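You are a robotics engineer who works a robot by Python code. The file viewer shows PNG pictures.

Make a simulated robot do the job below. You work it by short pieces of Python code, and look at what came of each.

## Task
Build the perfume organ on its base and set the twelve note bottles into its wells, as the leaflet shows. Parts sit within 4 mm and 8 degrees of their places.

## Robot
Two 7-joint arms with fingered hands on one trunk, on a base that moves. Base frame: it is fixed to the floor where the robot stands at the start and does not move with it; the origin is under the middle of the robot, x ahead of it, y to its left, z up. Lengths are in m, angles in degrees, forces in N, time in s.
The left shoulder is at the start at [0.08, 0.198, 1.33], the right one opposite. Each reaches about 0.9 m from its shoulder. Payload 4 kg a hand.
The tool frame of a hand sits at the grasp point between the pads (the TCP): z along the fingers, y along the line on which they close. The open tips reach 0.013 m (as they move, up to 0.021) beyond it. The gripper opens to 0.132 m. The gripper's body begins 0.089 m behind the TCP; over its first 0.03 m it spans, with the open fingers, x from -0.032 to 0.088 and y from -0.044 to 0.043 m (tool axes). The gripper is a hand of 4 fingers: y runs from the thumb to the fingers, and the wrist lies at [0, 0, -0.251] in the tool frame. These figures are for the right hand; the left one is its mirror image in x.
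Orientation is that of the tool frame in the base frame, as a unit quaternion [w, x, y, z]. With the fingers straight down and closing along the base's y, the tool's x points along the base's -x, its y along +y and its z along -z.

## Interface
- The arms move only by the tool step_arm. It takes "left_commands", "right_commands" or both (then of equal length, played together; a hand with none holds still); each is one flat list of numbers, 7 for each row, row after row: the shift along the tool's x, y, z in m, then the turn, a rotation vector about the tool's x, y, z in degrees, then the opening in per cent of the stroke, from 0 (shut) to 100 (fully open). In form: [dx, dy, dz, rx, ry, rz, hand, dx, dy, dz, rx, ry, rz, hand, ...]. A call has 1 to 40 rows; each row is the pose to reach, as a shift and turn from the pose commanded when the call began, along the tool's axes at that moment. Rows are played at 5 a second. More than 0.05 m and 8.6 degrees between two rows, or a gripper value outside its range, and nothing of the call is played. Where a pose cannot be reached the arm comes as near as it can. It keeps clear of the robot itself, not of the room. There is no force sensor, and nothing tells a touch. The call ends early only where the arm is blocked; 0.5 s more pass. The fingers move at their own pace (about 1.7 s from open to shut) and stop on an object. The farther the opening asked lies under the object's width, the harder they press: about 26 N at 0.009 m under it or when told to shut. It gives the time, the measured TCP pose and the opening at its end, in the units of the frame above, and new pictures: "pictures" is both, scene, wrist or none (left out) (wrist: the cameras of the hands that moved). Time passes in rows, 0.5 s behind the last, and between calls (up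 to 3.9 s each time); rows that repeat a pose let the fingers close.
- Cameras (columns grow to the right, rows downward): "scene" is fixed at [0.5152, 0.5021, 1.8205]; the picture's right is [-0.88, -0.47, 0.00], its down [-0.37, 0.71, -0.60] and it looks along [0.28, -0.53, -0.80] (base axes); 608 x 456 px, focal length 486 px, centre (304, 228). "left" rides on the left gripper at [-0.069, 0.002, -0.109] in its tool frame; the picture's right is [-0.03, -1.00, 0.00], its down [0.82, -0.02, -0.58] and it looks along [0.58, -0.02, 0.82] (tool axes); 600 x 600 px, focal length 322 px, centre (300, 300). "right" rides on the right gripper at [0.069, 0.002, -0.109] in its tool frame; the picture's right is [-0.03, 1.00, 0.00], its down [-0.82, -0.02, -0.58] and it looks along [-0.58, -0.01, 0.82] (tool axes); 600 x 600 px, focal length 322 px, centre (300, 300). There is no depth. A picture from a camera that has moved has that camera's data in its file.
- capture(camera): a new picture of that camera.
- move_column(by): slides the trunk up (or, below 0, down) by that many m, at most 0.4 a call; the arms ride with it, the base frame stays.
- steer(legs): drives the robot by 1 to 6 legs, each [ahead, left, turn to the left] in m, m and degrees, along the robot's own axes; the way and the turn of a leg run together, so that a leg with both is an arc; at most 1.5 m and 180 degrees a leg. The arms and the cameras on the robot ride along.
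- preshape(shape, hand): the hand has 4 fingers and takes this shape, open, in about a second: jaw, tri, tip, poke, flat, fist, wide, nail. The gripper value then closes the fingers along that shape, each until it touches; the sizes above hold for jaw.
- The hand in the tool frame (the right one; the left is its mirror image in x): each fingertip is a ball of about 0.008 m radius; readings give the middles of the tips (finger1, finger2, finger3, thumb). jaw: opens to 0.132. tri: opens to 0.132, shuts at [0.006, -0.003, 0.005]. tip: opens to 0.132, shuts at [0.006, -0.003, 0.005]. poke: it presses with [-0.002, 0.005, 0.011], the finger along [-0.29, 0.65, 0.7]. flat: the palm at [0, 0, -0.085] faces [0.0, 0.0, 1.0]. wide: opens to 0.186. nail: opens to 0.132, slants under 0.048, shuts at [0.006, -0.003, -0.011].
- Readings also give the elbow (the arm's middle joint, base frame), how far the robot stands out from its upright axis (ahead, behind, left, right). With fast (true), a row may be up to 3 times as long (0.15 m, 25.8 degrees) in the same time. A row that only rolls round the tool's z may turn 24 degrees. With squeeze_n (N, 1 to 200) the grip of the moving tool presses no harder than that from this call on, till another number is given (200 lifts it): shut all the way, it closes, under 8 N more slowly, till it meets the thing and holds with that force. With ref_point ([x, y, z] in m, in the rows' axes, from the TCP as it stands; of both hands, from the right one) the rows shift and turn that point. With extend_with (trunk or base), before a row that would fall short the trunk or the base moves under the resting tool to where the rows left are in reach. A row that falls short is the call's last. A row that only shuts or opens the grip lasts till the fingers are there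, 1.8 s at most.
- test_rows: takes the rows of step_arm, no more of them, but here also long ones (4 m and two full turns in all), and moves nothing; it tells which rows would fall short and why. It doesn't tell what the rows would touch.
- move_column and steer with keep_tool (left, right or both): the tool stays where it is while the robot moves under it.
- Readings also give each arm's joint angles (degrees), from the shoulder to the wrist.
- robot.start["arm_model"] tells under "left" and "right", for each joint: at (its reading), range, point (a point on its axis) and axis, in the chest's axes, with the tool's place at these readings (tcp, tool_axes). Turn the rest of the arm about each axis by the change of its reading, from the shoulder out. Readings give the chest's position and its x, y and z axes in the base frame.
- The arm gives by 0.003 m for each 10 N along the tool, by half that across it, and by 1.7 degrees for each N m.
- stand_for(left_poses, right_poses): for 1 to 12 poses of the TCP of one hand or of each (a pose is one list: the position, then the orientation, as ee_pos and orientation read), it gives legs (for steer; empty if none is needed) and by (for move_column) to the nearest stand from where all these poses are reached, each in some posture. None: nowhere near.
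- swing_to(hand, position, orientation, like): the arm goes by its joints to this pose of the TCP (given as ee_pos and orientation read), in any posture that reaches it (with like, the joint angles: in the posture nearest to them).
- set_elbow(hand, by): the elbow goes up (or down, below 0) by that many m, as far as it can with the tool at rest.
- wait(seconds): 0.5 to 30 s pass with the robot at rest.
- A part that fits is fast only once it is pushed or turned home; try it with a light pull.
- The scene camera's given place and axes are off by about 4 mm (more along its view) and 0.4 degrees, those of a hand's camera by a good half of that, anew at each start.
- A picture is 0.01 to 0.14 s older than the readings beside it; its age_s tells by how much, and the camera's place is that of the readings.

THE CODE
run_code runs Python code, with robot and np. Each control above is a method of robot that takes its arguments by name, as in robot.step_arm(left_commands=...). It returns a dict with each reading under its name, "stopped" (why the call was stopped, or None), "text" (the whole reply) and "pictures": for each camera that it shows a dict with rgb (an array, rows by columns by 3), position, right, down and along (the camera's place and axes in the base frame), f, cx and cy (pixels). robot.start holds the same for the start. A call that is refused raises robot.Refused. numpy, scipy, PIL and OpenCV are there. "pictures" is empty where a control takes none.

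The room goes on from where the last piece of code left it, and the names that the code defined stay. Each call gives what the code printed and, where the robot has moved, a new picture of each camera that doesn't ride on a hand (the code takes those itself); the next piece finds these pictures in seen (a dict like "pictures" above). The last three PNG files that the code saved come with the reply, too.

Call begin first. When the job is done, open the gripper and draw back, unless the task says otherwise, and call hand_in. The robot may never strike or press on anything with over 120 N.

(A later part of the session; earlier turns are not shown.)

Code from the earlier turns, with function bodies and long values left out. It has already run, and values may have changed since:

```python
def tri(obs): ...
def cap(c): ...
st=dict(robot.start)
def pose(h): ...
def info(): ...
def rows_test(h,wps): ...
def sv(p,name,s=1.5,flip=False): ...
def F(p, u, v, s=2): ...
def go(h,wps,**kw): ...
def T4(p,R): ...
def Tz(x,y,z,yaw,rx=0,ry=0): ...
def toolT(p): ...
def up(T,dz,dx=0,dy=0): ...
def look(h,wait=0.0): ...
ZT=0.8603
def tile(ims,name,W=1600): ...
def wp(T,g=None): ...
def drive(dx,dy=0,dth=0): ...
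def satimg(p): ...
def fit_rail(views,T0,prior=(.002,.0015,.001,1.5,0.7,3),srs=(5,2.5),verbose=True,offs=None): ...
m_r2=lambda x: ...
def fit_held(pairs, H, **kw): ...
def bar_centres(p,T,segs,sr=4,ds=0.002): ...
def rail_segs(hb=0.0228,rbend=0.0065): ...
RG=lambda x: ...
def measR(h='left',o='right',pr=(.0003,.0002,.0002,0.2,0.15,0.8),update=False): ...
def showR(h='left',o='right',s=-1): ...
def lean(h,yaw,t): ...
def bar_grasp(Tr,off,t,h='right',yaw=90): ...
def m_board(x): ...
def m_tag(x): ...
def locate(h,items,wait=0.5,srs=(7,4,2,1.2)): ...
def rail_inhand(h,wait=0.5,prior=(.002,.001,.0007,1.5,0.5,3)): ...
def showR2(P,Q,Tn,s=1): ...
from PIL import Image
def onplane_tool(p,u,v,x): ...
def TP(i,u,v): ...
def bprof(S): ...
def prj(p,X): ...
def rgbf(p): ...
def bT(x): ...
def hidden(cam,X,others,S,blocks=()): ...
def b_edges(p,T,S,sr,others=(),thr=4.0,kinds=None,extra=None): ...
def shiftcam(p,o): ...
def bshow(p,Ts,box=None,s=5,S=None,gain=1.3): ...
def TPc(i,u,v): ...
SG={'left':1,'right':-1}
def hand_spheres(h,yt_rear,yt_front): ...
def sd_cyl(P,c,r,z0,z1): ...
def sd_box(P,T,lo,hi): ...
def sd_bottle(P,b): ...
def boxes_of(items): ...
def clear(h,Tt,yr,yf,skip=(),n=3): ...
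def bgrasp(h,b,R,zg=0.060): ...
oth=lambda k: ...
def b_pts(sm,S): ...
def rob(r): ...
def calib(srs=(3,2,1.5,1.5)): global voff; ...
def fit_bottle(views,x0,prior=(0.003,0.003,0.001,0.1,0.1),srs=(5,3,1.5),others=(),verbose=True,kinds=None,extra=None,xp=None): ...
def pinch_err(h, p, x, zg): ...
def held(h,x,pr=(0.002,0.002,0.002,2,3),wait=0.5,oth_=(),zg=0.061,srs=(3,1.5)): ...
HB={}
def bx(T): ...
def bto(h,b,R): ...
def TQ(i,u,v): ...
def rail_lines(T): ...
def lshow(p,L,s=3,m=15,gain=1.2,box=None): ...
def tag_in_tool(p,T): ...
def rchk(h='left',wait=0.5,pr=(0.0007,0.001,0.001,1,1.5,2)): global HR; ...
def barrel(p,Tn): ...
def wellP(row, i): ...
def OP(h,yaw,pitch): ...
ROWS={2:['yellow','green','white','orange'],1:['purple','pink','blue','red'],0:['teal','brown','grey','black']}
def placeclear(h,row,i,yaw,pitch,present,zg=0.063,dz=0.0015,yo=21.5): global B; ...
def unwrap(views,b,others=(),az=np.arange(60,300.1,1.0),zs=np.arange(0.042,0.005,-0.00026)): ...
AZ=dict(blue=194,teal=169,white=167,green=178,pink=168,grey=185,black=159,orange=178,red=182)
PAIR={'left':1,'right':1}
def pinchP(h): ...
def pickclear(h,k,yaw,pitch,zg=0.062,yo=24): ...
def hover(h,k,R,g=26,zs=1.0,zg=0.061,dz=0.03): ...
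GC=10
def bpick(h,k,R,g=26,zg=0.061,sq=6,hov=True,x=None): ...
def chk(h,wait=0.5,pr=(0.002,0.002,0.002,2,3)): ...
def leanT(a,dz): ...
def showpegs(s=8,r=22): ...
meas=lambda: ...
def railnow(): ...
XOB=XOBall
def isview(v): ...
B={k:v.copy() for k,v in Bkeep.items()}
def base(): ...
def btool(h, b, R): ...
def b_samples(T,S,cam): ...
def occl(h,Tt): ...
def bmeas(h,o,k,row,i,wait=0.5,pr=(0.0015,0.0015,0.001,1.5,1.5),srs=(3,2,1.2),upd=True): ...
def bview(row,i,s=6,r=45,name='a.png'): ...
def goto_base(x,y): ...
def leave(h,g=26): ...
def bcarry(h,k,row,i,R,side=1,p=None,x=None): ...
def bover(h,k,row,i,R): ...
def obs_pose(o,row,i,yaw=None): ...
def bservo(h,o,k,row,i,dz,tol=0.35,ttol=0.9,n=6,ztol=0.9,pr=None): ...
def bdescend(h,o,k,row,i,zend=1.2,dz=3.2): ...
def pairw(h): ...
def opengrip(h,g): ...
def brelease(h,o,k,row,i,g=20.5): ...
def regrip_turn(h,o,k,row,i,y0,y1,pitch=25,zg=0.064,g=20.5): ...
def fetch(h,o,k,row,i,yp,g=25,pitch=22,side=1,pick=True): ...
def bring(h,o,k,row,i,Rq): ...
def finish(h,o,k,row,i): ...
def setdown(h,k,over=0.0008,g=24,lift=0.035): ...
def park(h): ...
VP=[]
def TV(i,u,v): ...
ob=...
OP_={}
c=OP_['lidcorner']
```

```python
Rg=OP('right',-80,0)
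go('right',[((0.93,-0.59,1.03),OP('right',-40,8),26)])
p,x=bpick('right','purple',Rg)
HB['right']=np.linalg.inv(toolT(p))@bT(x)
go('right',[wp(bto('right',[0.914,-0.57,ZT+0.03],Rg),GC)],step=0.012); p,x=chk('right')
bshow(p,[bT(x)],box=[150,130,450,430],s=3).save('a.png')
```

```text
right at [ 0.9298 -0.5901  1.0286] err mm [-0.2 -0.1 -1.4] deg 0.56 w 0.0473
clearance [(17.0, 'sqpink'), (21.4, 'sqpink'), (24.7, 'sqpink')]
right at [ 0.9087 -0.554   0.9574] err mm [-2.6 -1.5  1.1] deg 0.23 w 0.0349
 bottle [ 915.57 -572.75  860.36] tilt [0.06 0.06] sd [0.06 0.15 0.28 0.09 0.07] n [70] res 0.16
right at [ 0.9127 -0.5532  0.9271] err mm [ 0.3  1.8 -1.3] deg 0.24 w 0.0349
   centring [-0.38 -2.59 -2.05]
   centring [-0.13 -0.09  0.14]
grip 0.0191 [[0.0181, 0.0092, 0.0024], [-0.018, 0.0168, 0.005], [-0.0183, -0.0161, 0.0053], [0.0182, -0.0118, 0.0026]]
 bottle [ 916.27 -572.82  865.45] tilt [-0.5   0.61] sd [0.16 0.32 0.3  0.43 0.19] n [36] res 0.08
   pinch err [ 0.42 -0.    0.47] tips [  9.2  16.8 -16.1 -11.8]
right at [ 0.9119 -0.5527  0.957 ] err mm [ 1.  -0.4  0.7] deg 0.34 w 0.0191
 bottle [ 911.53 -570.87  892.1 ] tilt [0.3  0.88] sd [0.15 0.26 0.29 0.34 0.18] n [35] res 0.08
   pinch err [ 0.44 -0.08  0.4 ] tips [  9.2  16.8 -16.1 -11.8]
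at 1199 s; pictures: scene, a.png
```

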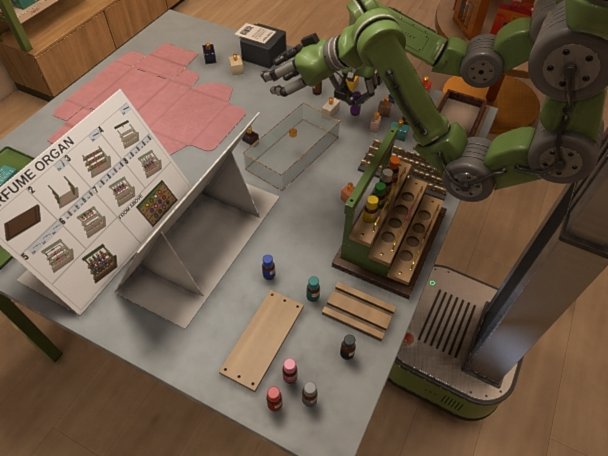

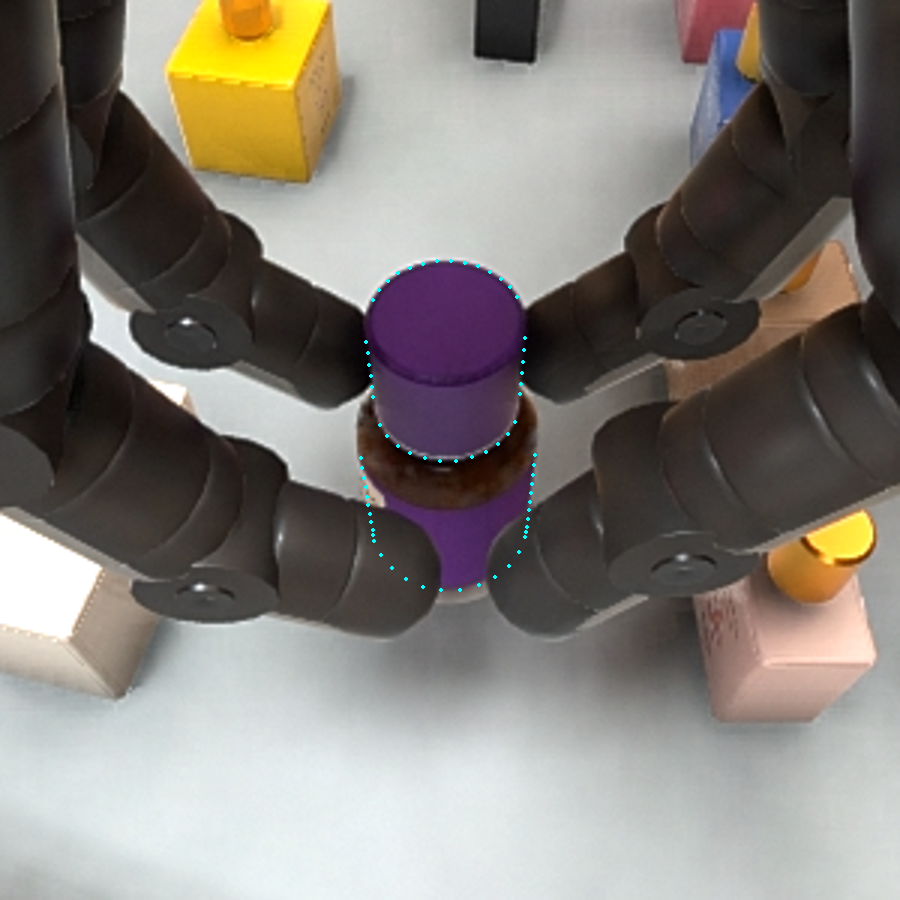

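```python
R0r=OP('right',0,0)
go('right',[wp(bto('right',[0.914,-0.57,0.975],Rg),GC),wp(bto('right',[0.83,-0.57,1.005],R0r),GC)],step=0.02,rstep=6); p,x=chk('right')
drive(-0.215,0); p,x=chk('right')
print(base(),pose('right')[0]); assert pose('right')[0][0]<0.605
drive(0,0.365); p,x=chk('right')
b=base(); w=[((0.70,0.30,1.18),OP('left',10,45),26),((0.62,0.44,1.15),OP('left',25,40),26)]
r=rows_test('left',w); print(r[:300]); info()
```

```text
right at [ 0.811  -0.5708  1.0696] err mm [-1.  -0.8 -1.4] deg 0.20 w 0.0191
 bottle [ 829.34 -568.65 1004.29] tilt [-0.35 -0.88] sd [0.2  0.15 0.32 0.17 0.29] n [37] res 0.18
   pinch err [-0.35  0.46  1.01] tips [  9.2  16.8 -16.1 -11.8]
base [0.1706, -0.4263, -0.4]
 bottle [ 614.95 -565.8  1002.18] tilt [-0.24  2.06] sd [0.26 0.17 0.28 0.19 0.35] n [35] res 0.11
   pinch err [ 0.69  0.43 -0.07] tips [  9.2  16.8 -16.1 -11.8]
[ 0.1706 -0.4263 -0.4   ] [ 0.598  -0.5675  1.0696]
base [0.1705, -0.0635, -0.2]
 bottle [ 619.27 -202.2  1005.96] tilt [-0.25 -0.44] sd [0.26 0.16 0.32 0.19 0.35] n [36] res 0.18
   pinch err [-0.86  0.41  2.17] tips [  9.2  16.8 -16.1 -11.8]
every row is in reach
left [0.7553 0.1369 1.2135] z [ 0.8184 -0.0063 -0.5747] y [-0.0072 -1.      0.0008] w 0.0343 q [1.2, -17.6, 51.2, 106.7, 148.7, 103.0, 57.2] elb [0.3258, 0.1334, 1.1489]
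right [ 0.601  -0.203   1.0688] z [ 0.002  0.002 -1.   ] y [-0.     1.     0.002] w 0.0191 q [-10.0, -35.9, 92.1, 58.2, 116.9, 151.6, 36.4] elb [0.3107, -0.2495, 1.2283]
base [0.1705, -0.0635, -0.2] chest [0.1733, -0.0654, 1.4283] t 1223.6 [0.612, 0.275, 0.275, 0.276]
at 1224 s; pictures: scene
```

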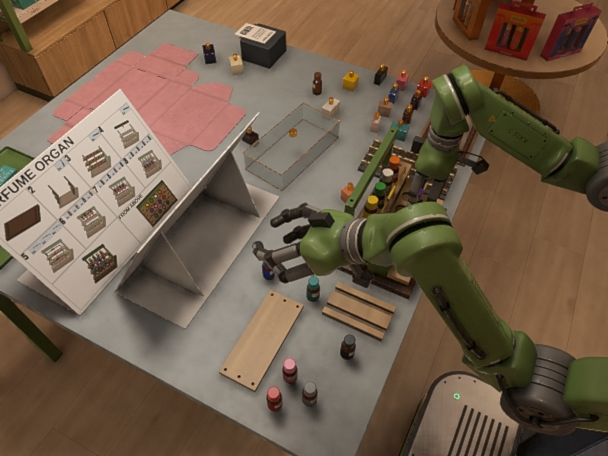

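```python
go('left',w)
Rd=OP('right',80,0); spot=np.array([0.578,0.175,ZT])
ws=[wp(bto('right',[0.61,-0.05,1.005],OP('right',35,0)),GC),wp(bto('right',[0.578,0.175,0.965],Rd),GC),wp(bto('right',spot+[0,0,0.007],Rd),GC)]
r=rows_test('right',ws); print(r[:300], clear('right',bto('right',spot,Rd),24,24,['purple']))
assert r.startswith('every')
go('right',ws[:2],step=0.02,rstep=6); p,x=chk('right')
go('right',ws[2:],step=0.015); p,x=chk('right')
p,x=setdown('right','purple')
sv(p,'a.png',1.5,True); unwrap([p],x).save('b.png')
```

```text
left at [0.6208 0.4377 1.1523] err mm [ 0.8 -2.3  2.3] deg 0.36 w 0.0343
every row is in reach [(np.float64(14.7), 'black'), (np.float64(40.4), 'grey'), (np.float64(53.0), 'table')]
right at [0.5759 0.1568 1.0322] err mm [ 1.  -0.5  1.2] deg 0.26 w 0.019
 bottle [578.79 177.23 966.78] tilt [ 0.62 -0.55] sd [0.17 0.26 0.3  0.36 0.2 ] n [36] res 0.14
   pinch err [-0.38  0.19  0.36] tips [  9.2  16.8 -16.1 -11.8]
right at [0.5746 0.1578 0.9333] err mm [-0.3  0.5  0. ] deg 0.41 w 0.019
 bottle [576.54 176.53 868.63] tilt [ 0.31 -0.65] sd [0.17 0.25 0.3  0.34 0.2 ] n [35] res 0.11
   pinch err [-0.39  0.16  0.41] tips [  9.2  16.8 -16.1 -11.8]
grip 0.0306 [[0.0181, 0.0229, 0.0056], [-0.0177, 0.0236, 0.0048], [-0.0189, -0.0245, 0.0063], [0.019, -0.0234, 0.0063]]
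 bottle [578.12 177.77 860.11] tilt [-0.04 -0.01] sd [0.06 0.12 0.18 0.09 0.06] n [70] res 0.16
   released; pinch err [-0.18  0.02  2.06]
 bottle [577.15 176.48 859.3 ] tilt [-0.05 -0.02] sd [0.07 0.14 0.29 0.09 0.07] n [69] res 0.12
at 1240 s; pictures: scene, a.png, b.png
```

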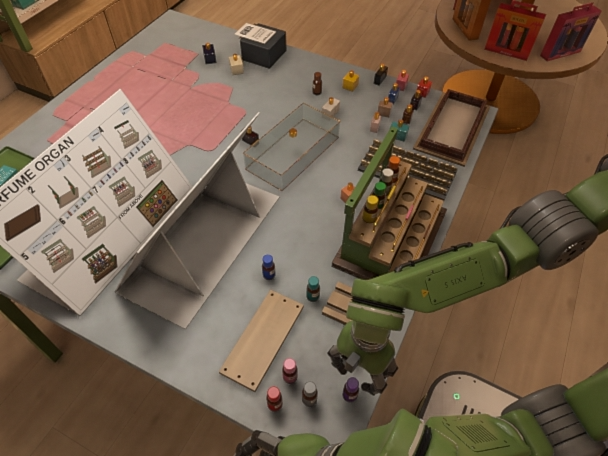

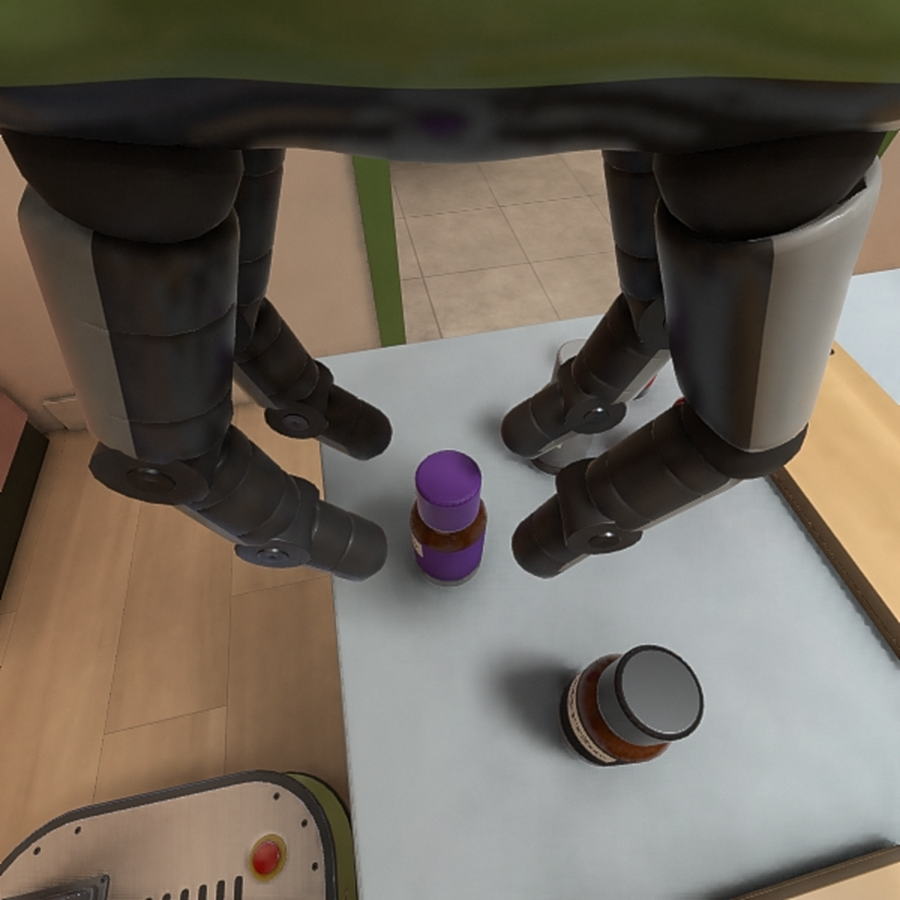

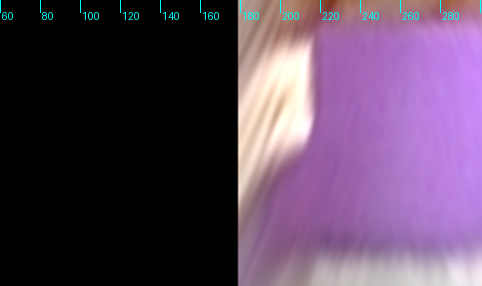

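```python
AZ['purple']=157
def right_home(row,i):
    p0,R=pose('right')
    go('right',[(np.r_[p0[:2],1.02],R,26),((0.58,-0.05,1.05),OP('right',60,5),60),((0.59,-0.27,1.05),OP('right',55,10),100)])
    goto_base(0.168,-0.167)
    op=obs_pose('right',row,i); print(op[0],clear('right',T4(op[0],op[1]),74,74))
    ws=[((0.59,-0.41,1.05),OP('right',70,10),100),op]; r=rows_test('right',ws); print(r[:200]); assert r.startswith('every'); go('right',ws)
right_home(1,0)
ws=[((0.63,0.27,1.10),OP('left',5,30),26),((0.59,0.19,1.02),OP('left',-10,22),26)]
r=rows_test('left',ws); print(r[:200]); assert r.startswith('every'); go('left',ws)
p=look('left',0.5); x=fit_bottle([p],B['purple'],others=oth('purple'))
W=Image.new('RGB',(1470,292))
for j,k in enumerate(['purple','pink','grey']):
    x=fit_bottle([p],B[k],others=oth(k)); W.paste(unwrap([p],x,oth(k)),(490*j,0))
W.save('a.png')
print([(yp,)+tuple(map(str,pickclear('left','purple',yp+AZ['purple']-181.3,22,0.063,24))) for yp in(-10,0,10,20)])
print([(yp,)+tuple(map(str,pickclear('left','pink',yp+AZ['pink']-181.3,22,0.063,24))) for yp in(0,10,20,25)])
```

```text
right at [ 0.5892 -0.269   1.0489] err mm [-0.8  1.  -1.1] deg 0.24 w 0.1301
base [0.1666, -0.1637, -0.7]
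[ 0.6261 -0.405   1.0198] [(np.float64(46.5), 'shelf'), (np.float64(49.5), 'header'), (np.float64(53.8), 'm_panel')]
every row is in reach
right at [ 0.626  -0.4069  1.0191] err mm [-0.1 -1.9 -0.7] deg 0.22 w 0.1301
every row is in reach
left at [0.5893 0.1892 1.02  ] err mm [-0.7 -0.8  0. ] deg 0.50 w 0.0344
 bottle [578.55 174.79 860.53] tilt [0.04 0.  ] sd [0.14 0.08 0.31 0.07 0.08] n [69] res 0.12
 bottle [578.55 174.79 860.53] tilt [0.04 0.  ] sd [0.14 0.08 0.31 0.07 0.08] n [69] res 0.12
 bottle [702.11 198.48 859.51] tilt [-0.04  0.01] sd [0.52 0.11 0.45 0.09 0.1 ] n [51] res 0.14
 bottle [645.35 219.88 860.46] tilt [ 0.05 -0.04] sd [0.39 0.07 0.53 0.08 0.1 ] n [57] res 0.19
[(-10, '32.1', 'grey'), (0, '38.1', 'grey'), (10, '41.5', 'table'), (20, '41.5', 'table')]
[(0, '4.6', 'grey'), (10, '0.0', 'grey'), (20, '-8.4', 'grey'), (25, '-10.5', 'grey')]
at 1252 s; pictures: scene, a.png
```

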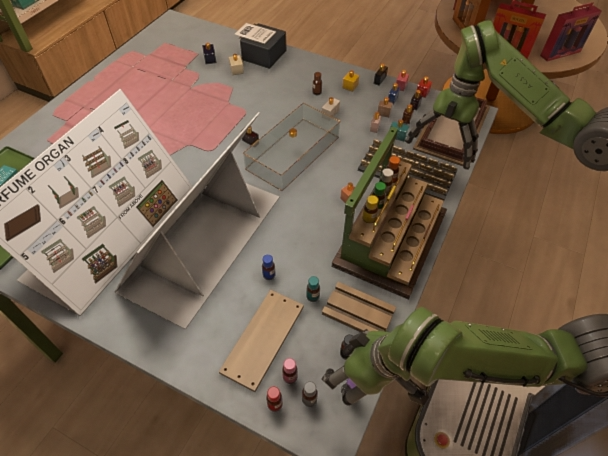

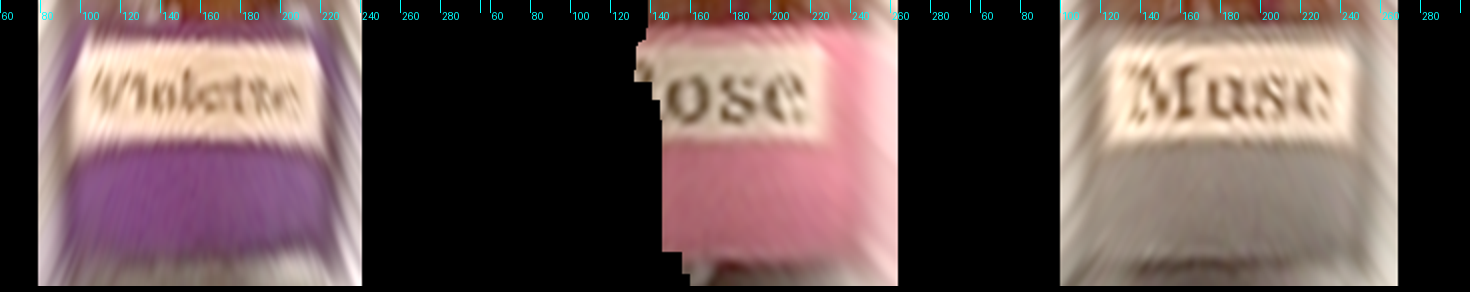

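```python
AZ['purple']=158; AZ['grey']=186; AZ['pink']=169
x,e=fetch('left','right','purple',1,0,10)
```

```text
clearance [(41.5, 'table'), (45.1, 'grey'), (41.5, 'table')]
left at [0.561  0.1806 0.9498] err mm [ 1.9 -0.2 -1.4] deg 0.37 w 0.033
 bottle [579.6  176.31 860.2 ] tilt [0.02 0.01] sd [0.16 0.07 0.17 0.07 0.09] n [70] res 0.16
left at [0.5608 0.1788 0.9239] err mm [-0.7 -1.8  0.8] deg 0.33 w 0.033
   centring [ 1.44 -1.04 -2.12]
   centring [ 0.08 -0.3  -0.65]
grip 0.0159 [[-0.0178, 0.0087, 0.0027], [0.018, 0.0163, 0.0045], [0.0181, -0.0179, 0.0049], [-0.0177, -0.0107, 0.003]]
 bottle [580.76 175.88 865.8 ] tilt [-0.82 -0.49] sd [0.18 0.25 0.15 0.28 0.22] n [37] res 0.16
   pinch err [-0.15  0.93  0.02] tips [  8.7  16.3 -17.9 -10.7]
left at [0.562  0.1805 0.9533] err mm [-0.4  1.7  1.8] deg 0.16 w 0.0159
 bottle [578.82 175.88 891.67] tilt [-0.67 -0.4 ] sd [0.18 0.22 0.16 0.24 0.22] n [37] res 0.18
   pinch err [-0.25  0.89  0.11] tips [  8.7  16.3 -17.9 -10.7]
STOPPED: stopped in row 7 (left hand): the arm was blocked; the commanded pose is now the measured one
!! short left err [-0.0148  0.1603 -0.0323] 17.31504586377793
time: 1262.7
left_ee_pos: [0.5674, 0.1218, 1.0254]
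left_orientation: [0.01, 0.98, -0.063, 0.188]
left_grip_width: 0.0159
left_shape: jaw
left_fingertips: [[-0.0178, 0.0087, 0.0027], [0.018, 0.0163, 0.0045], [0.0181, -0.0179, 0.0049], [-0.0184, -0.0103, 0.004]]
left_joint angles: [25.2, -42.4, 57.4, 105.2, 146.8, 126.2, 17.5]
left_elbow: [0.2166, 0.0123, 1.1371]
right_ee_pos: [0.6266, -0.4062, 1.0196]
right_orientation: [0.079, -0.665, 0.739, 0.07]
right_grip_width: 0.1301
right_shape: jaw
right_fingertips: [[0.0181, 0.0739, 0.0059], [-0.0177, 0.0745, 0.0043], [-0.0185, -0.0743, 0.005], [0.0186
Traceback (most recent call last):
  File "code193", line 2, in <module>
    x,e=fetch('left','right','purple',1,0,10)
        ~~~~~^^^^^^^^^^^^^^^^^^^^^^^^^^^^^^^^
  File "code181", line 4, in fetch
    p,x=bcarry(h,k,row,i,Rq,side=side,p=p,x=x)
        ~~~~~~^^^^^^^^^^^^^^^^^^^^^^^^^^^^^^^^
  File "code172", line 12, in bcarry
    go(h,[wp(T,GC) for T in Ts],step=0.025,rstep=6); return chk(h)
    ~~^^^^^^^^^^^^^^^^^^^^^^^^^^^^^^^^^^^^^^^^^^^^^
  File "code22", line 15, in go
    if r.get('stopped'): raise RuntimeError('stopped')
                         ^^^^^^^^^^^^^^^^^^^^^^^^^^^^^
RuntimeError: stopped
at 1263 s; pictures: scene
```

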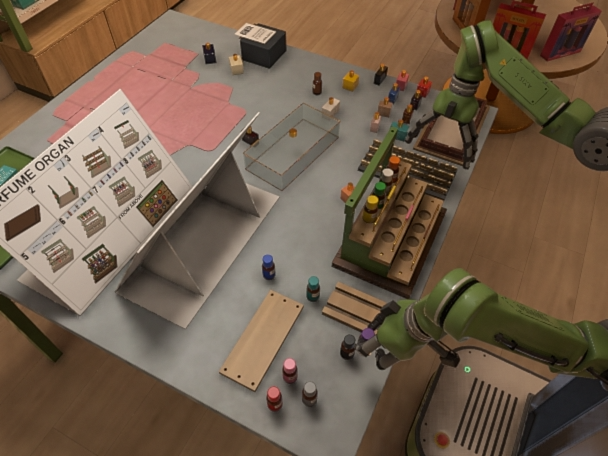

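```python
print(st['text'][:1800])
p,x=chk('left'); sv(p,'a.png',1.5,True)
s=cap('scene'); Image.fromarray(s['rgb']).crop((330,230,608,456)).resize((1112,904),Image.BICUBIC).save('b.png')
```

```text
time: 1262.7
left_ee_pos: [0.5674, 0.1218, 1.0254]
left_orientation: [0.01, 0.98, -0.063, 0.188]
left_grip_width: 0.0159
left_shape: jaw
left_fingertips: [[-0.0178, 0.0087, 0.0027], [0.018, 0.0163, 0.0045], [0.0181, -0.0179, 0.0049], [-0.0184, -0.0103, 0.004]]
left_joint angles: [25.2, -42.4, 57.4, 105.2, 146.8, 126.2, 17.5]
left_elbow: [0.2166, 0.0123, 1.1371]
right_ee_pos: [0.6266, -0.4062, 1.0196]
right_orientation: [0.079, -0.665, 0.739, 0.07]
right_grip_width: 0.1301
right_shape: jaw
right_fingertips: [[0.0181, 0.0739, 0.0059], [-0.0177, 0.0745, 0.0043], [-0.0185, -0.0743, 0.005], [0.0186, -0.0742, 0.0049]]
right_joint angles: [13.5, -25.5, 80.7, 54.5, 135.9, 143.9, -60.5]
right_elbow: [0.3294, -0.3855, 1.195]
left joints allow a turn about the tool's z of: [0.0, -160.0]
trunk travel left (down, up): [-0.824, 0.016]
robot x, y, heading: [0.1666, -0.1637, -0.7]
stands out: [0.548, 0.275, 0.36, 0.354]
chest position: [0.1692, -0.1667, 1.414]
chest axes: [[1.0, -0.0092, -0.0016], [0.0092, 1.0, -0.0004], [0.0016, 0.0004, 1.0]]
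stopped in row 7 (left hand): the arm was blocked; the commanded pose is now the measured one
 bottle [585.68 121.15 964.76] tilt [-0.79 -0.48] sd [0.18 0.27 0.15 0.29 0.22] n [36] res 0.13
   pinch err [-0.24  1.03 -0.04] tips [  8.7  16.3 -17.9 -10.3]
at 1263 s; pictures: scene, a.png, b.png
```

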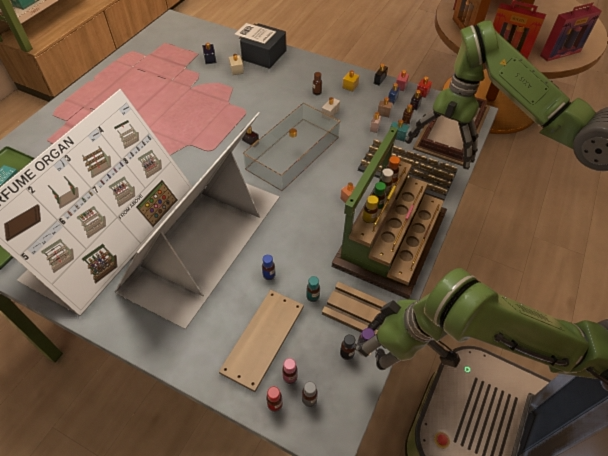

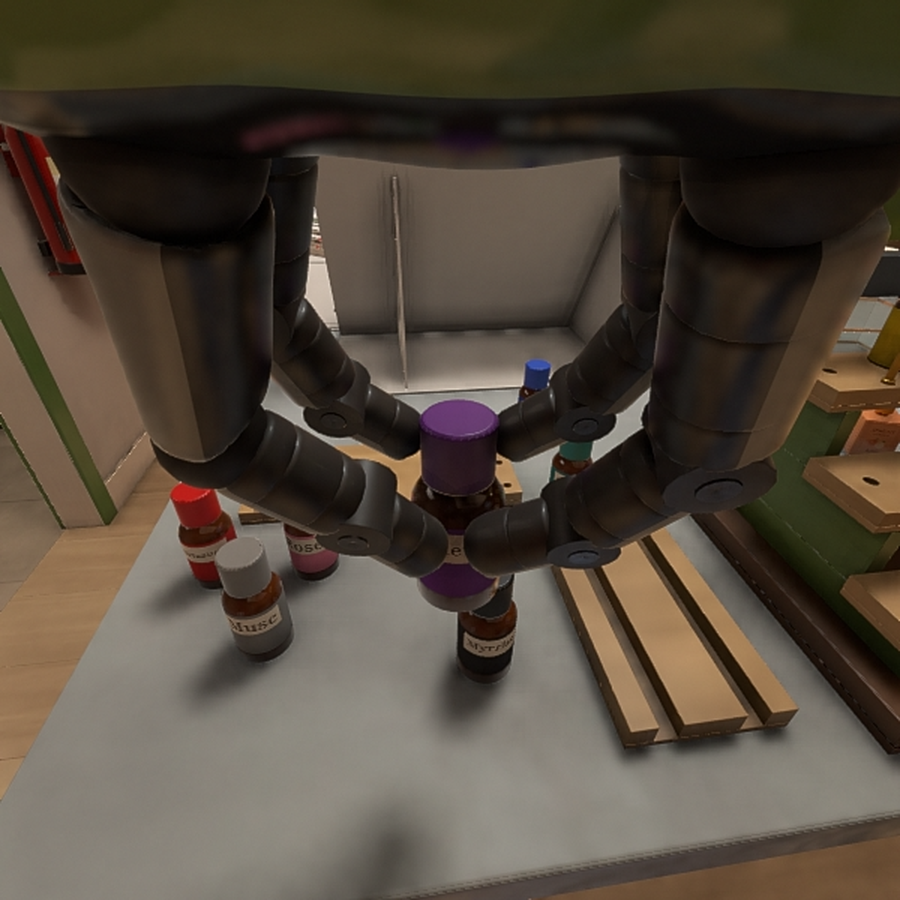

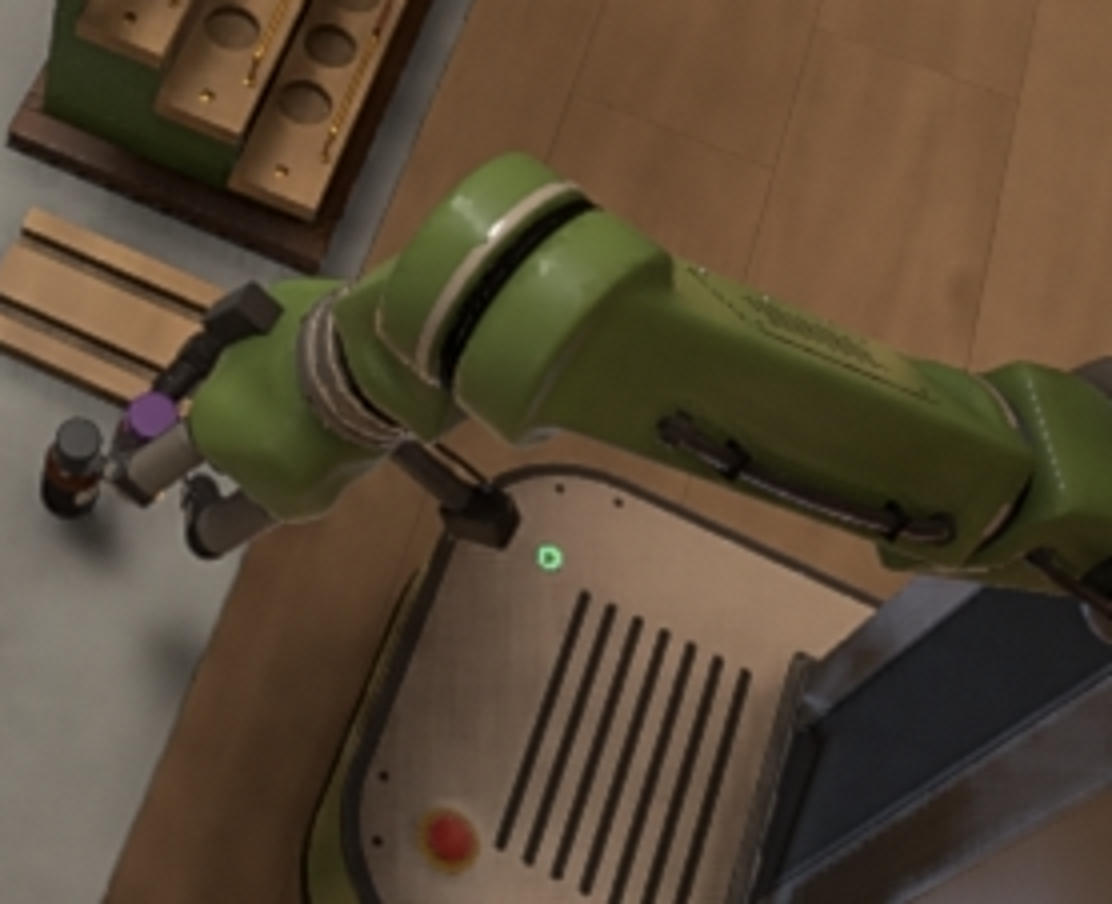

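```python
p0,R_=pose('left')
ws=[(p0+[0.08,0,0.01],R_,GC)]; print(rows_test('left',ws)[:200]); go('left',ws,step=0.015)
drive(-0.07,0); p,x=chk('left'); info()
Rq=OP('left',10,22); w=wellP(1,0)
ws=[wp(btool('left',[0.601,-0.035,w[2]+0.052],Rq),GC)]; print(rows_test('left',ws)[:200]); go('left',ws,step=0.02); p,x=chk('left'); info()
x,e=bring('left','right','purple',1,0,Rq)
```

```text
every row is in reach
left at [0.6479 0.1215 1.0361] err mm [ 0.8 -0.1  0.5] deg 0.00 w 0.0159
base [0.0996, -0.1637, -0.6]
 bottle [596.54 120.77 973.61] tilt [-0.69 -0.64] sd [0.18 0.25 0.17 0.28 0.23] n [36] res 0.15
   pinch err [-0.38  1.04  0.03] tips [  8.7  16.3 -17.9 -10.3]
left [0.578  0.1228 1.0366] z [ 0.3691 -0.0434 -0.9284] y [-0.1272 -0.9919 -0.0042] w 0.0159 q [19.2, -26.4, 57.5, 91.0, 143.9, 127.6, 22.1] elb [0.2234, 0.0437, 1.1388]
right [ 0.5557 -0.4052  1.02  ] z [ 0.0223  0.2101 -0.9774] y [-0.9945  0.1051 -0.0001] w 0.1301 q [13.5, -25.9, 81.0, 54.8, 135.8, 144.0, -60.6] elb [0.2619, -0.3863, 1.1955]
base [0.0996, -0.1637, -0.6] chest [0.0999, -0.167, 1.4134] t 1269.0 [0.546, 0.275, 0.359, 0.355]
every row is in reach
left at [ 0.5811 -0.039   1.0571] err mm [-1.1 -0.5 -0.6] deg 0.23 w 0.0159
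 bottle [600.59 -33.55 996.33] tilt [-0.46 -0.88] sd [0.17 0.21 0.16 0.23 0.22] n [37] res 0.16
   pinch err [-0.42  0.89 -0.19] tips [  8.7  16.3 -17.9 -10.3]
left [ 0.5822 -0.0391  1.0566] z [ 0.367   0.0638 -0.928 ] y [ 0.1743 -0.9847  0.0012] w 0.0159 q [-14.9, -24.3, 57.0, 93.6, 120.3, 134.7, 61.0] elb [0.231, 0.0151, 1.139]
right [ 0.5558 -0.4054  1.0198] z [ 0.0223  0.2101 -0.9774] y [-0.9945  0.1051 -0.0001] w 0.1301 q [13.5, -25.9, 81.0, 54.8, 135.8, 144.0, -60.6] elb [0.2619, -0.3863, 1.1955]
base [0.0996, -0.1637, -0.6] chest [0.1001, -0.1661, 1.4139] t 1271.8 [0.546, 0.275, 0.281, 0.355]
right at [ 0.628  -0.4048  1.0187] err mm [ 1.9  0.2 -1.1] deg 0.20 w 0.1301
[(np.float64(73.3), 'bar2'), (np.float64(32.5), 'yellow'), (np.float64(27.9), 'bar2'), (np.float64(12.6), 'bar1')] [(np.float64(12.2), 'bar1'), (np.float64(15.2), 'bar2')]
left at [ 0.6246 -0.1533  1.0421] err mm [-2.1  1.8  1.4] deg 0.15 w 0.0159
  foot [-2.95  1.18 37.03] tilt [-0.55 -2.02] | vs hand [-0.52 -0.24  1.06 -0.06 -1.14]
  foot [-3.12  1.17 37.03] tilt [-0.66 -1.85] | vs hand [-0.08 -0.01 -0.04 -0.11  0.18]
  foot [-3.12  1.2  37.05] tilt [-0.65 -1.84] | vs hand [ 0.01  0.01 -0.01  0.01  0.01]
  foot [ 1.42  0.7  16.35] tilt [ 0.12 -0.11] | vs hand [ 0.5   0.16 -0.44  0.03  0.03]
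  foot [ 0.47  0.8  15.74] tilt [ 0.16 -0.27] | vs hand [-0.14 -0.03  0.2   0.01 -0.06]
  foot [ 0.15  0.11 15.76] tilt [ 0.09 -0.25] | vs hand [ 0.1  -0.05 -0.09 -0.   -0.04]
  foot [ 0.15  0.21 15.84] tilt [ 0.11 -0.28] | vs hand [-0.02  0.11  0.07  0.02 -0.03]
  foot [-0.21 -0.76 11.77] tilt [ 0.21 -0.47] | vs hand [ 0.15 -0.14  0.3   0.01 -0.18]
  foot [ 0.06  0.34 10.83] tilt [ 0.17 -0.59] | vs hand [ 0.01  0.04  0.07  0.   -0.18]
at 1284 s; pictures: scene, a.png
```

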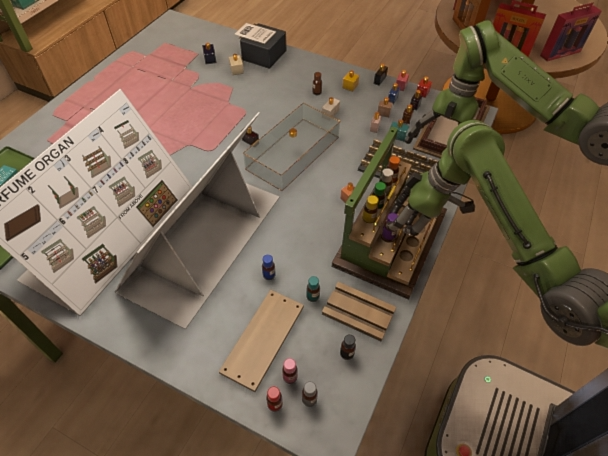

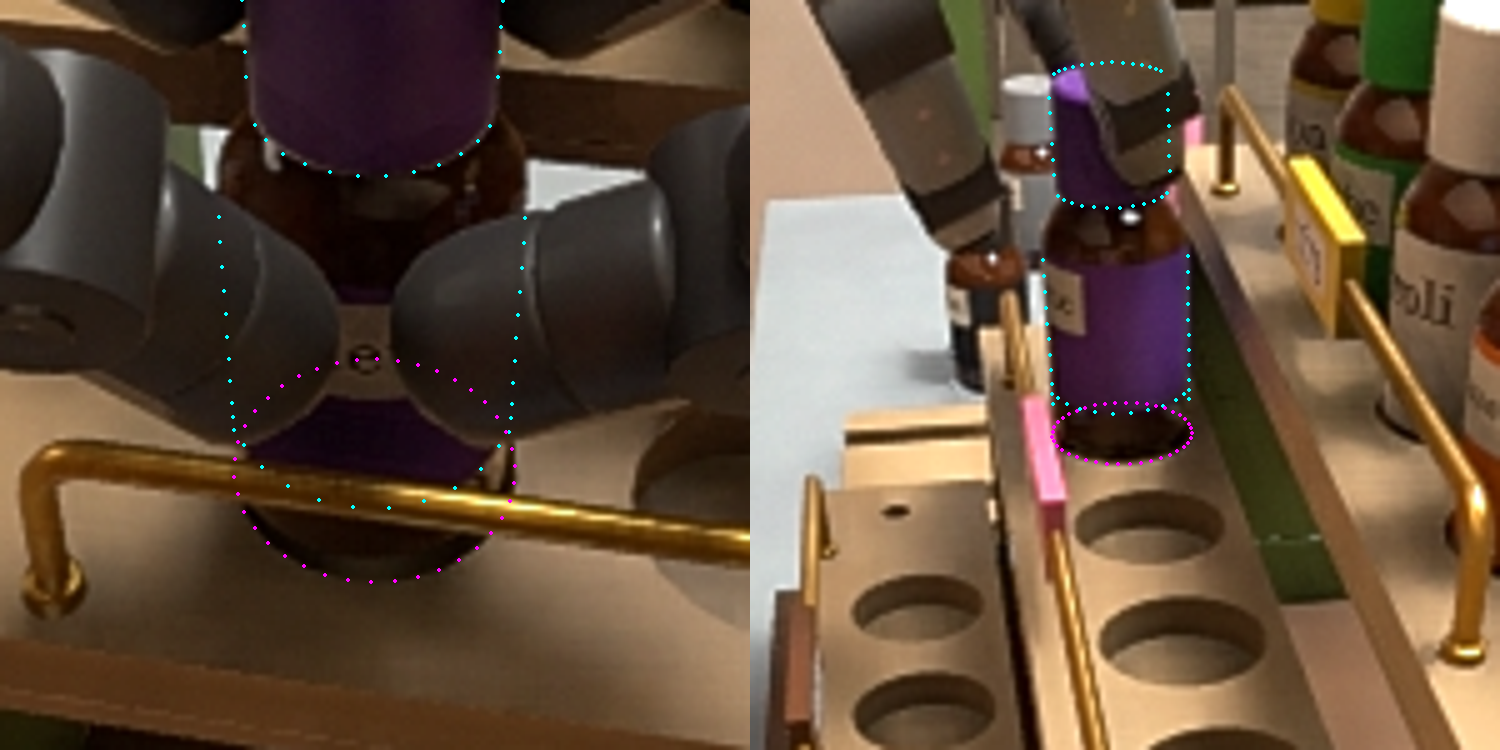

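```python
finish('left','right','purple',1,0)
```

```text
foot [-0.3  -0.27  6.76] tilt [ 0.25 -0.45] | vs hand [ 0.12  0.01 -0.55  0.02  0.24]
  foot [ 0.45 -0.03  4.44] tilt [ 0.29 -0.26] | vs hand [-0.14  0.08  0.01  0.08  0.14]
  foot [0.1  0.55 0.49] tilt [0.26 0.31] | vs hand [-0.5  -0.04 -0.1  -0.01  0.62]
True
grip 0.0275 [[-0.018, 0.0211, 0.0047], [0.0187, 0.0223, 0.0049], [0.0174, -0.0219, 0.0048], [-0.0181, -0.0204, 0.006]]
 bottle [ 646.81 -151.15  944.74] tilt [-0.39  0.16] sd [0.2  0.12 0.09 0.14 0.24] n [53, 40] res 0.26
SEATED purple [ 0.83  0.46 -0.1 ] tilt [-0.39  0.16]
at 1292 s; pictures: scene, c.png, a.png
```

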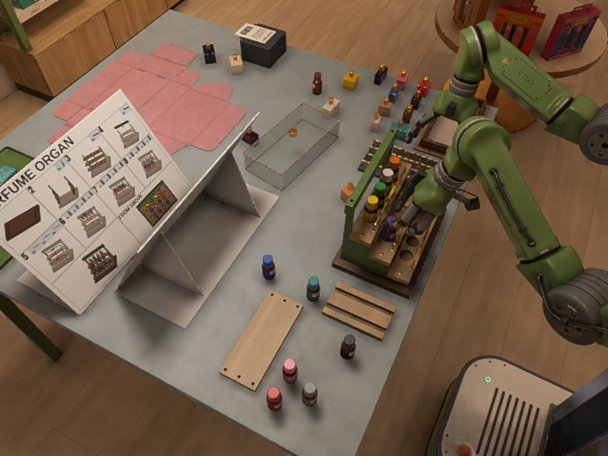

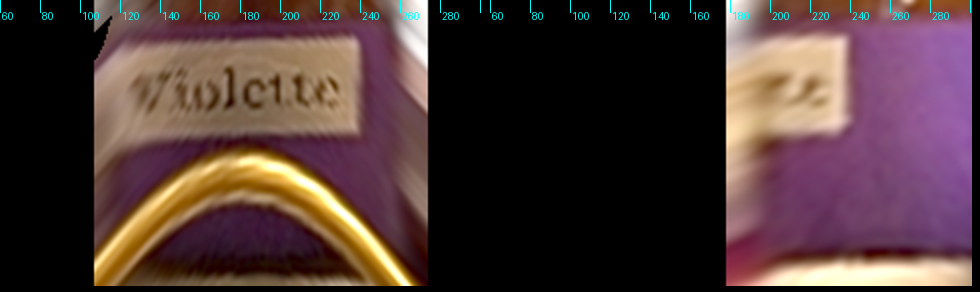

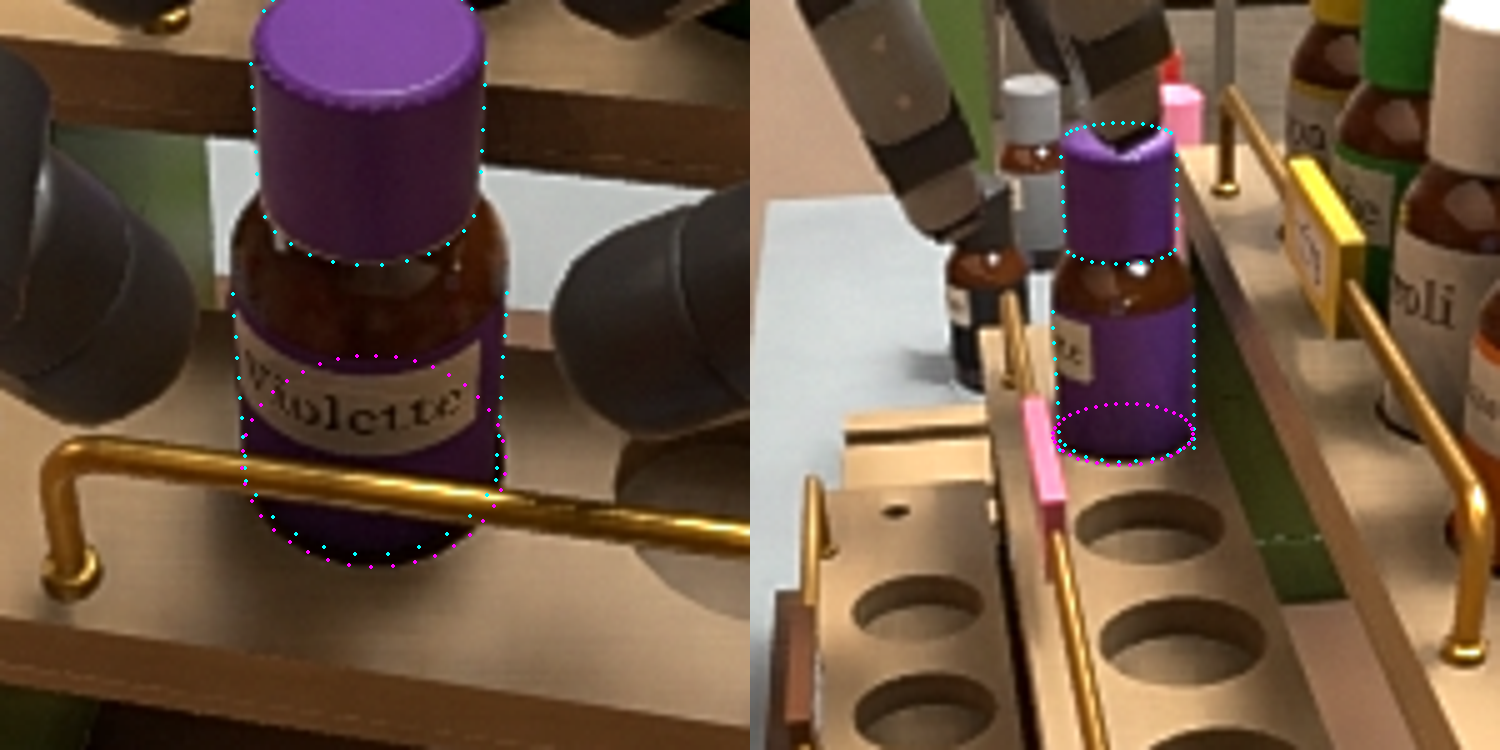

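```python
def leave(h,g=26):
    p0,R=pose(h); go(h,[(p0+[-0.012,0,0.02],R,20.5),(np.r_[p0[0]-0.035,p0[1],max(p0[2]+0.03,1.05)],R,g)],step=0.02)
leave('left')
go('left',[((0.61,-0.03,1.05),OP('left',5,15),26)])
Rg=OP('left',0,10); print(pickclear('left','grey',0,10))
T=bgrasp('left',B['grey'],Rg,0.061); T2=bgrasp('left',[0.585,0.268,ZT],OP('left',-5,10),0.061)
r=rows_test('left',[wp(up(T,0.09),26),wp(T,26),wp(T2,26)]); print(r[:200]); assert r.startswith('every')
p,x=bpick('left','grey',Rg)
Rd=OP('left',-5,10)
go('left',[wp(bto('left',[0.646,0.221,ZT+0.02],Rg),GC),wp(bto('left',[0.585,0.268,ZT+0.02],Rd),GC),wp(bto('left',[0.585,0.268,ZT+0.007],Rd),GC)],step=0.018)
p,x=chk('left'); p,x=setdown('left','grey'); AZ['grey']=181
unwrap([p],x).save('a.png'); info()
```

```text
left at [ 0.5873 -0.1567  1.0553] err mm [-0.3 -0.1 -0.9] deg 0.21 w 0.0347
left at [ 0.6114 -0.0299  1.049 ] err mm [ 1.4  0.1 -1. ] deg 0.29 w 0.0348
(np.float64(36.1), 'pink')
every row is in reach
clearance [(36.1, 'pink'), (37.0, 'red'), (36.1, 'pink')]
left at [0.6277 0.22   0.953 ] err mm [ 0.8 -1.1 -0.1] deg 0.29 w 0.0348
 bottle [645.53 220.64 860.82] tilt [0.1 0. ] sd [0.18 0.06 0.24 0.07 0.09] n [70] res 0.18
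left at [0.6262 0.2227 0.9264] err mm [-0.7  2.1  0.8] deg 0.29 w 0.0348
   centring [ 0.55 -1.25 -2.79]
   centring [ 0.13  0.14 -0.64]
grip 0.0129 [[-0.0179, 0.0153, 0.0046], [0.0184, 0.0166, 0.0056], [0.0183, -0.0177, 0.0063], [-0.0187, -0.0149, 0.0047]]
 bottle [644.59 221.34 865.33] tilt [-0.07 -0.31] sd [0.18 0.15 0.23 0.18 0.23] n [42] res 0.19
   pinch err [ 0.17  0.54 -1.27] tips [ 15.3  16.6 -17.7 -14.9]
left at [0.5658 0.2702 0.9287] err mm [-0.7  0.6 -1.4] deg 0.52 w 0.0134
 bottle [583.32 269.72 864.95] tilt [ 0.18 -0.51] sd [0.18 0.16 0.24 0.2  0.23] n [39] res 0.15
   pinch err [ 0.28  0.48 -1.18] tips [ 15.3  15.  -15.  -14.9]
Traceback (most recent call last):
  File "code197", line 11, in <module>
    p,x=chk('left'); p,x=setdown('left','grey'); AZ['grey']=181
        ~~~^^^^^^^^
  File "code147", line 24, in chk
    tp=np.array(p['tips']); m=np.sign(tp[:,0])==np.sign(pinchP(h)[0]); assert np.abs(tp[m,1]).sum()>0.031 and np.abs(e).max()<3,'not held'
                                                                              ^^^^^^^^^^^^^^^^^^^^^^^^^^^^^^^^^^^^^^^^^^^^^^^^^
AssertionError: not held
at 1307 s; pictures: scene
```

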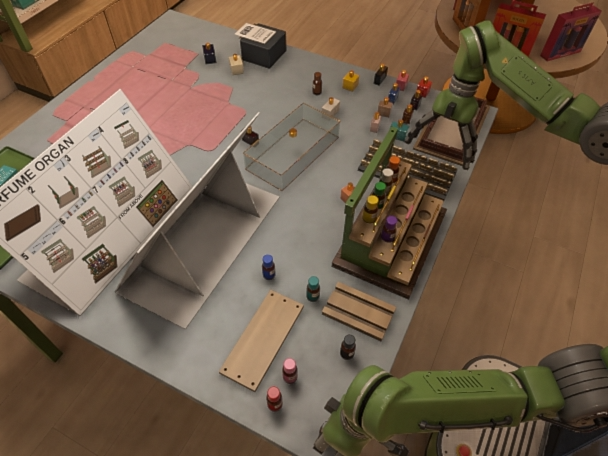

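```python
p=look('left',0.5); x=fit_bottle([p],bx(toolT(p)@HB['left']),prior=(0.002,0.002,0.002,2,3),srs=(3,1.5)); print(pinch_err('left',p,x,0.061),p['tips'])
im=bshow(p,[bT(x)],box=[200,170,400,400],s=3); im.save('b.png')
assert np.abs(pinch_err('left',p,x,0.061)).max()<3
HB['left']=np.linalg.inv(toolT(p))@bT(x)
p,x=setdown('left','grey'); AZ['grey']=181; GC=0
unwrap([p],x).save('a.png'); info()
```

```text
bottle [583.09 269.67 865.09] tilt [ 0.16 -0.5 ] sd [0.18 0.17 0.24 0.21 0.23] n [39] res 0.16
[ 0.2559  0.4413 -1.1504] [[-0.0179, 0.0153, 0.0046], [0.0174, 0.015, 0.0062], [0.0184, -0.015, 0.0057], [-0.0187, -0.0149, 0.0047]]
grip 0.0294 [[-0.0181, 0.0241, 0.0045], [0.0181, 0.0186, 0.0038], [0.0173, -0.0191, 0.0038], [-0.0183, -0.0243, 0.0044]]
grip 0.031 [[-0.0181, 0.0241, 0.0045], [0.0175, 0.0233, 0.0053], [0.0185, -0.0244, 0.0045], [-0.0183, -0.0243, 0.0044]]
 bottle [583.37 269.4  859.51] tilt [-0.01 -0.01] sd [0.15 0.06 0.16 0.07 0.09] n [70] res 0.19
   released; pinch err [ 1.29  0.34 -1.7 ]
 bottle [584.26 268.77 859.85] tilt [-0.01 -0.03] sd [0.17 0.06 0.25 0.07 0.09] n [69] res 0.21
left [0.5665 0.2697 0.9607] z [ 0.1752 -0.0089 -0.9845] y [-0.0778 -0.997  -0.0049] w 0.031 q [35.9, -6.3, 44.9, 69.3, 143.0, 124.1, 8.3] elb [0.2731, 0.0968, 1.1503]
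right [ 0.6274 -0.404   1.0188] z [ 0.0223  0.2101 -0.9774] y [-0.9945  0.1051 -0.0001] w 0.1301 q [11.3, -5.2, 67.3, 45.0, 140.4, 137.7, -54.3] elb [0.3236, -0.3956, 1.2144]
base [0.0996, -0.1637, -0.6] chest [0.1002, -0.1655, 1.4246] t 1314.0 [0.617, 0.275, 0.505, 0.353]
at 1314 s; pictures: scene, b.png, a.png
```

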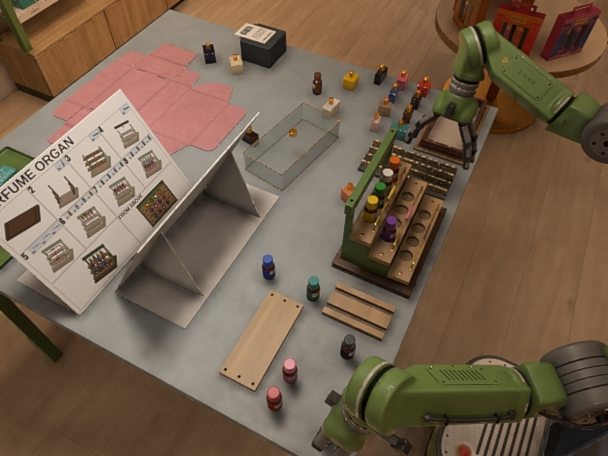

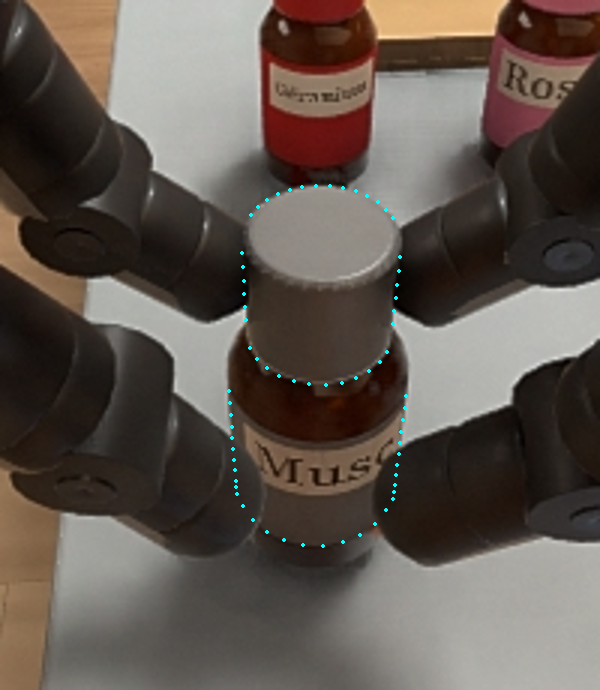

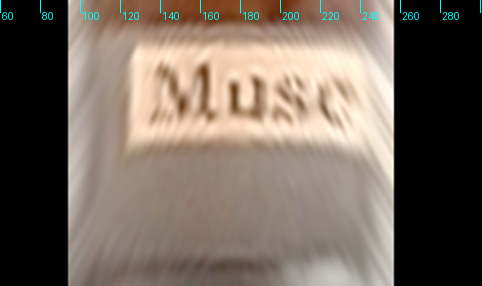

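```python
AZ['grey']=186
print([(y,)+tuple(map(str,placeclear('left',1,1,y,22,{**{ROWS[2][j]:(2,j) for j in range(4)},'purple':(1,0)},yo=21))) for y in(20,23,26,29)])
x,e=fetch('left','right','pink',1,1,25)
```

```text
[(20, '1.8', 'purple'), (23, '3.2', 'purple'), (26, '4.5', 'purple'), (29, '3.9', 'tag2')]
clearance [(9.3, 'red'), (41.2, 'black'), (14.7, 'red')]
left at [0.6826 0.1945 0.9513] err mm [-0.3 -1.3  0.1] deg 0.31 w 0.0327
 bottle [701.31 200.96 859.96] tilt [-0.01 -0.02] sd [0.17 0.07 0.18 0.07 0.09] n [70] res 0.18
left at [0.6804 0.1985 0.9215] err mm [-2.8  1.6 -1.4] deg 0.35 w 0.0327
   centring [ 2.12 -2.13  0.16]
   centring [-0.08 -0.79 -0.53]
   centring [ 0.25 -0.1  -0.27]
grip 0.0074 [[-0.0179, 0.0051, 0.0043], [0.019, 0.0179, 0.0051], [0.0183, -0.0167, 0.0052], [-0.0179, -0.0075, 0.0047]]
 bottle [701.76 199.67 866.01] tilt [-0.14 -0.68] sd [0.17 0.25 0.17 0.27 0.23] n [36] res 0.11
   pinch err [-0.03  0.09 -0.17] tips [  5.1  17.9 -16.7  -7.5]
left at [0.6826 0.1948 0.9526] err mm [ 0.3 -0.6 -0.7] deg 0.00 w 0.0074
 bottle [701.33 199.06 891.3 ] tilt [-0.03 -0.5 ] sd [0.18 0.29 0.16 0.31 0.24] n [36] res 0.11
   pinch err [ 0.16  0.13 -0.33] tips [  5.1  17.9 -16.7  -7.5]
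left at [ 0.5852 -0.0446  1.057 ] err mm [ 0.7 -1.7 -0.9] deg 0.22 w 0.0074
 bottle [601.63 -35.33 995.71] tilt [ 0.31 -0.86] sd [0.2  0.22 0.16 0.25 0.24] n [36] res 0.16
   pinch err [-0.05  0.03 -0.22] tips [  5.1  17.9 -16.7  -7.5]
[(np.float64(58.3), 'purple'), (np.float64(28.0), 'green'), (np.float64(20.5), 'tag2'), (np.float64(6.0), 'tag1')] [(np.float64(4.5), 'purple'), (np.float64(6.0), 'm_tag')]
left at [ 0.6287 -0.2027  1.0401] err mm [-0.3  0.8 -0.8] deg 0.33 w 0.0074
  foot [-1.53  1.34 36.  ] tilt [ 0.65 -1.49] | vs hand [-1.   -0.1   0.98  0.53 -0.42]
  foot [-1.48  1.34 35.96] tilt [ 0.6  -1.56] | vs hand [ 0.08 -0.03 -0.02 -0.05 -0.07]
  foot [-1.52  1.24 35.98] tilt [ 0.59 -1.6 ] | vs hand [-0.05 -0.06  0.12 -0.   -0.03]
  foot [-0.28  0.04 17.32] tilt [0.12 0.01] | vs hand [ 0.21  0.08 -0.23 -0.02 -0.  ]
  foot [-0.25  0.04 17.33] tilt [0.11 0.  ] | vs hand [ 0.04  0.   -0.04 -0.02 -0.01]
  foot [ 0.02  0.28 10.77] tilt [ 0.12 -0.02] | vs hand [ 0.15  0.14 -0.22 -0.01  0.03]
at 1349 s; pictures: scene, a.png
```

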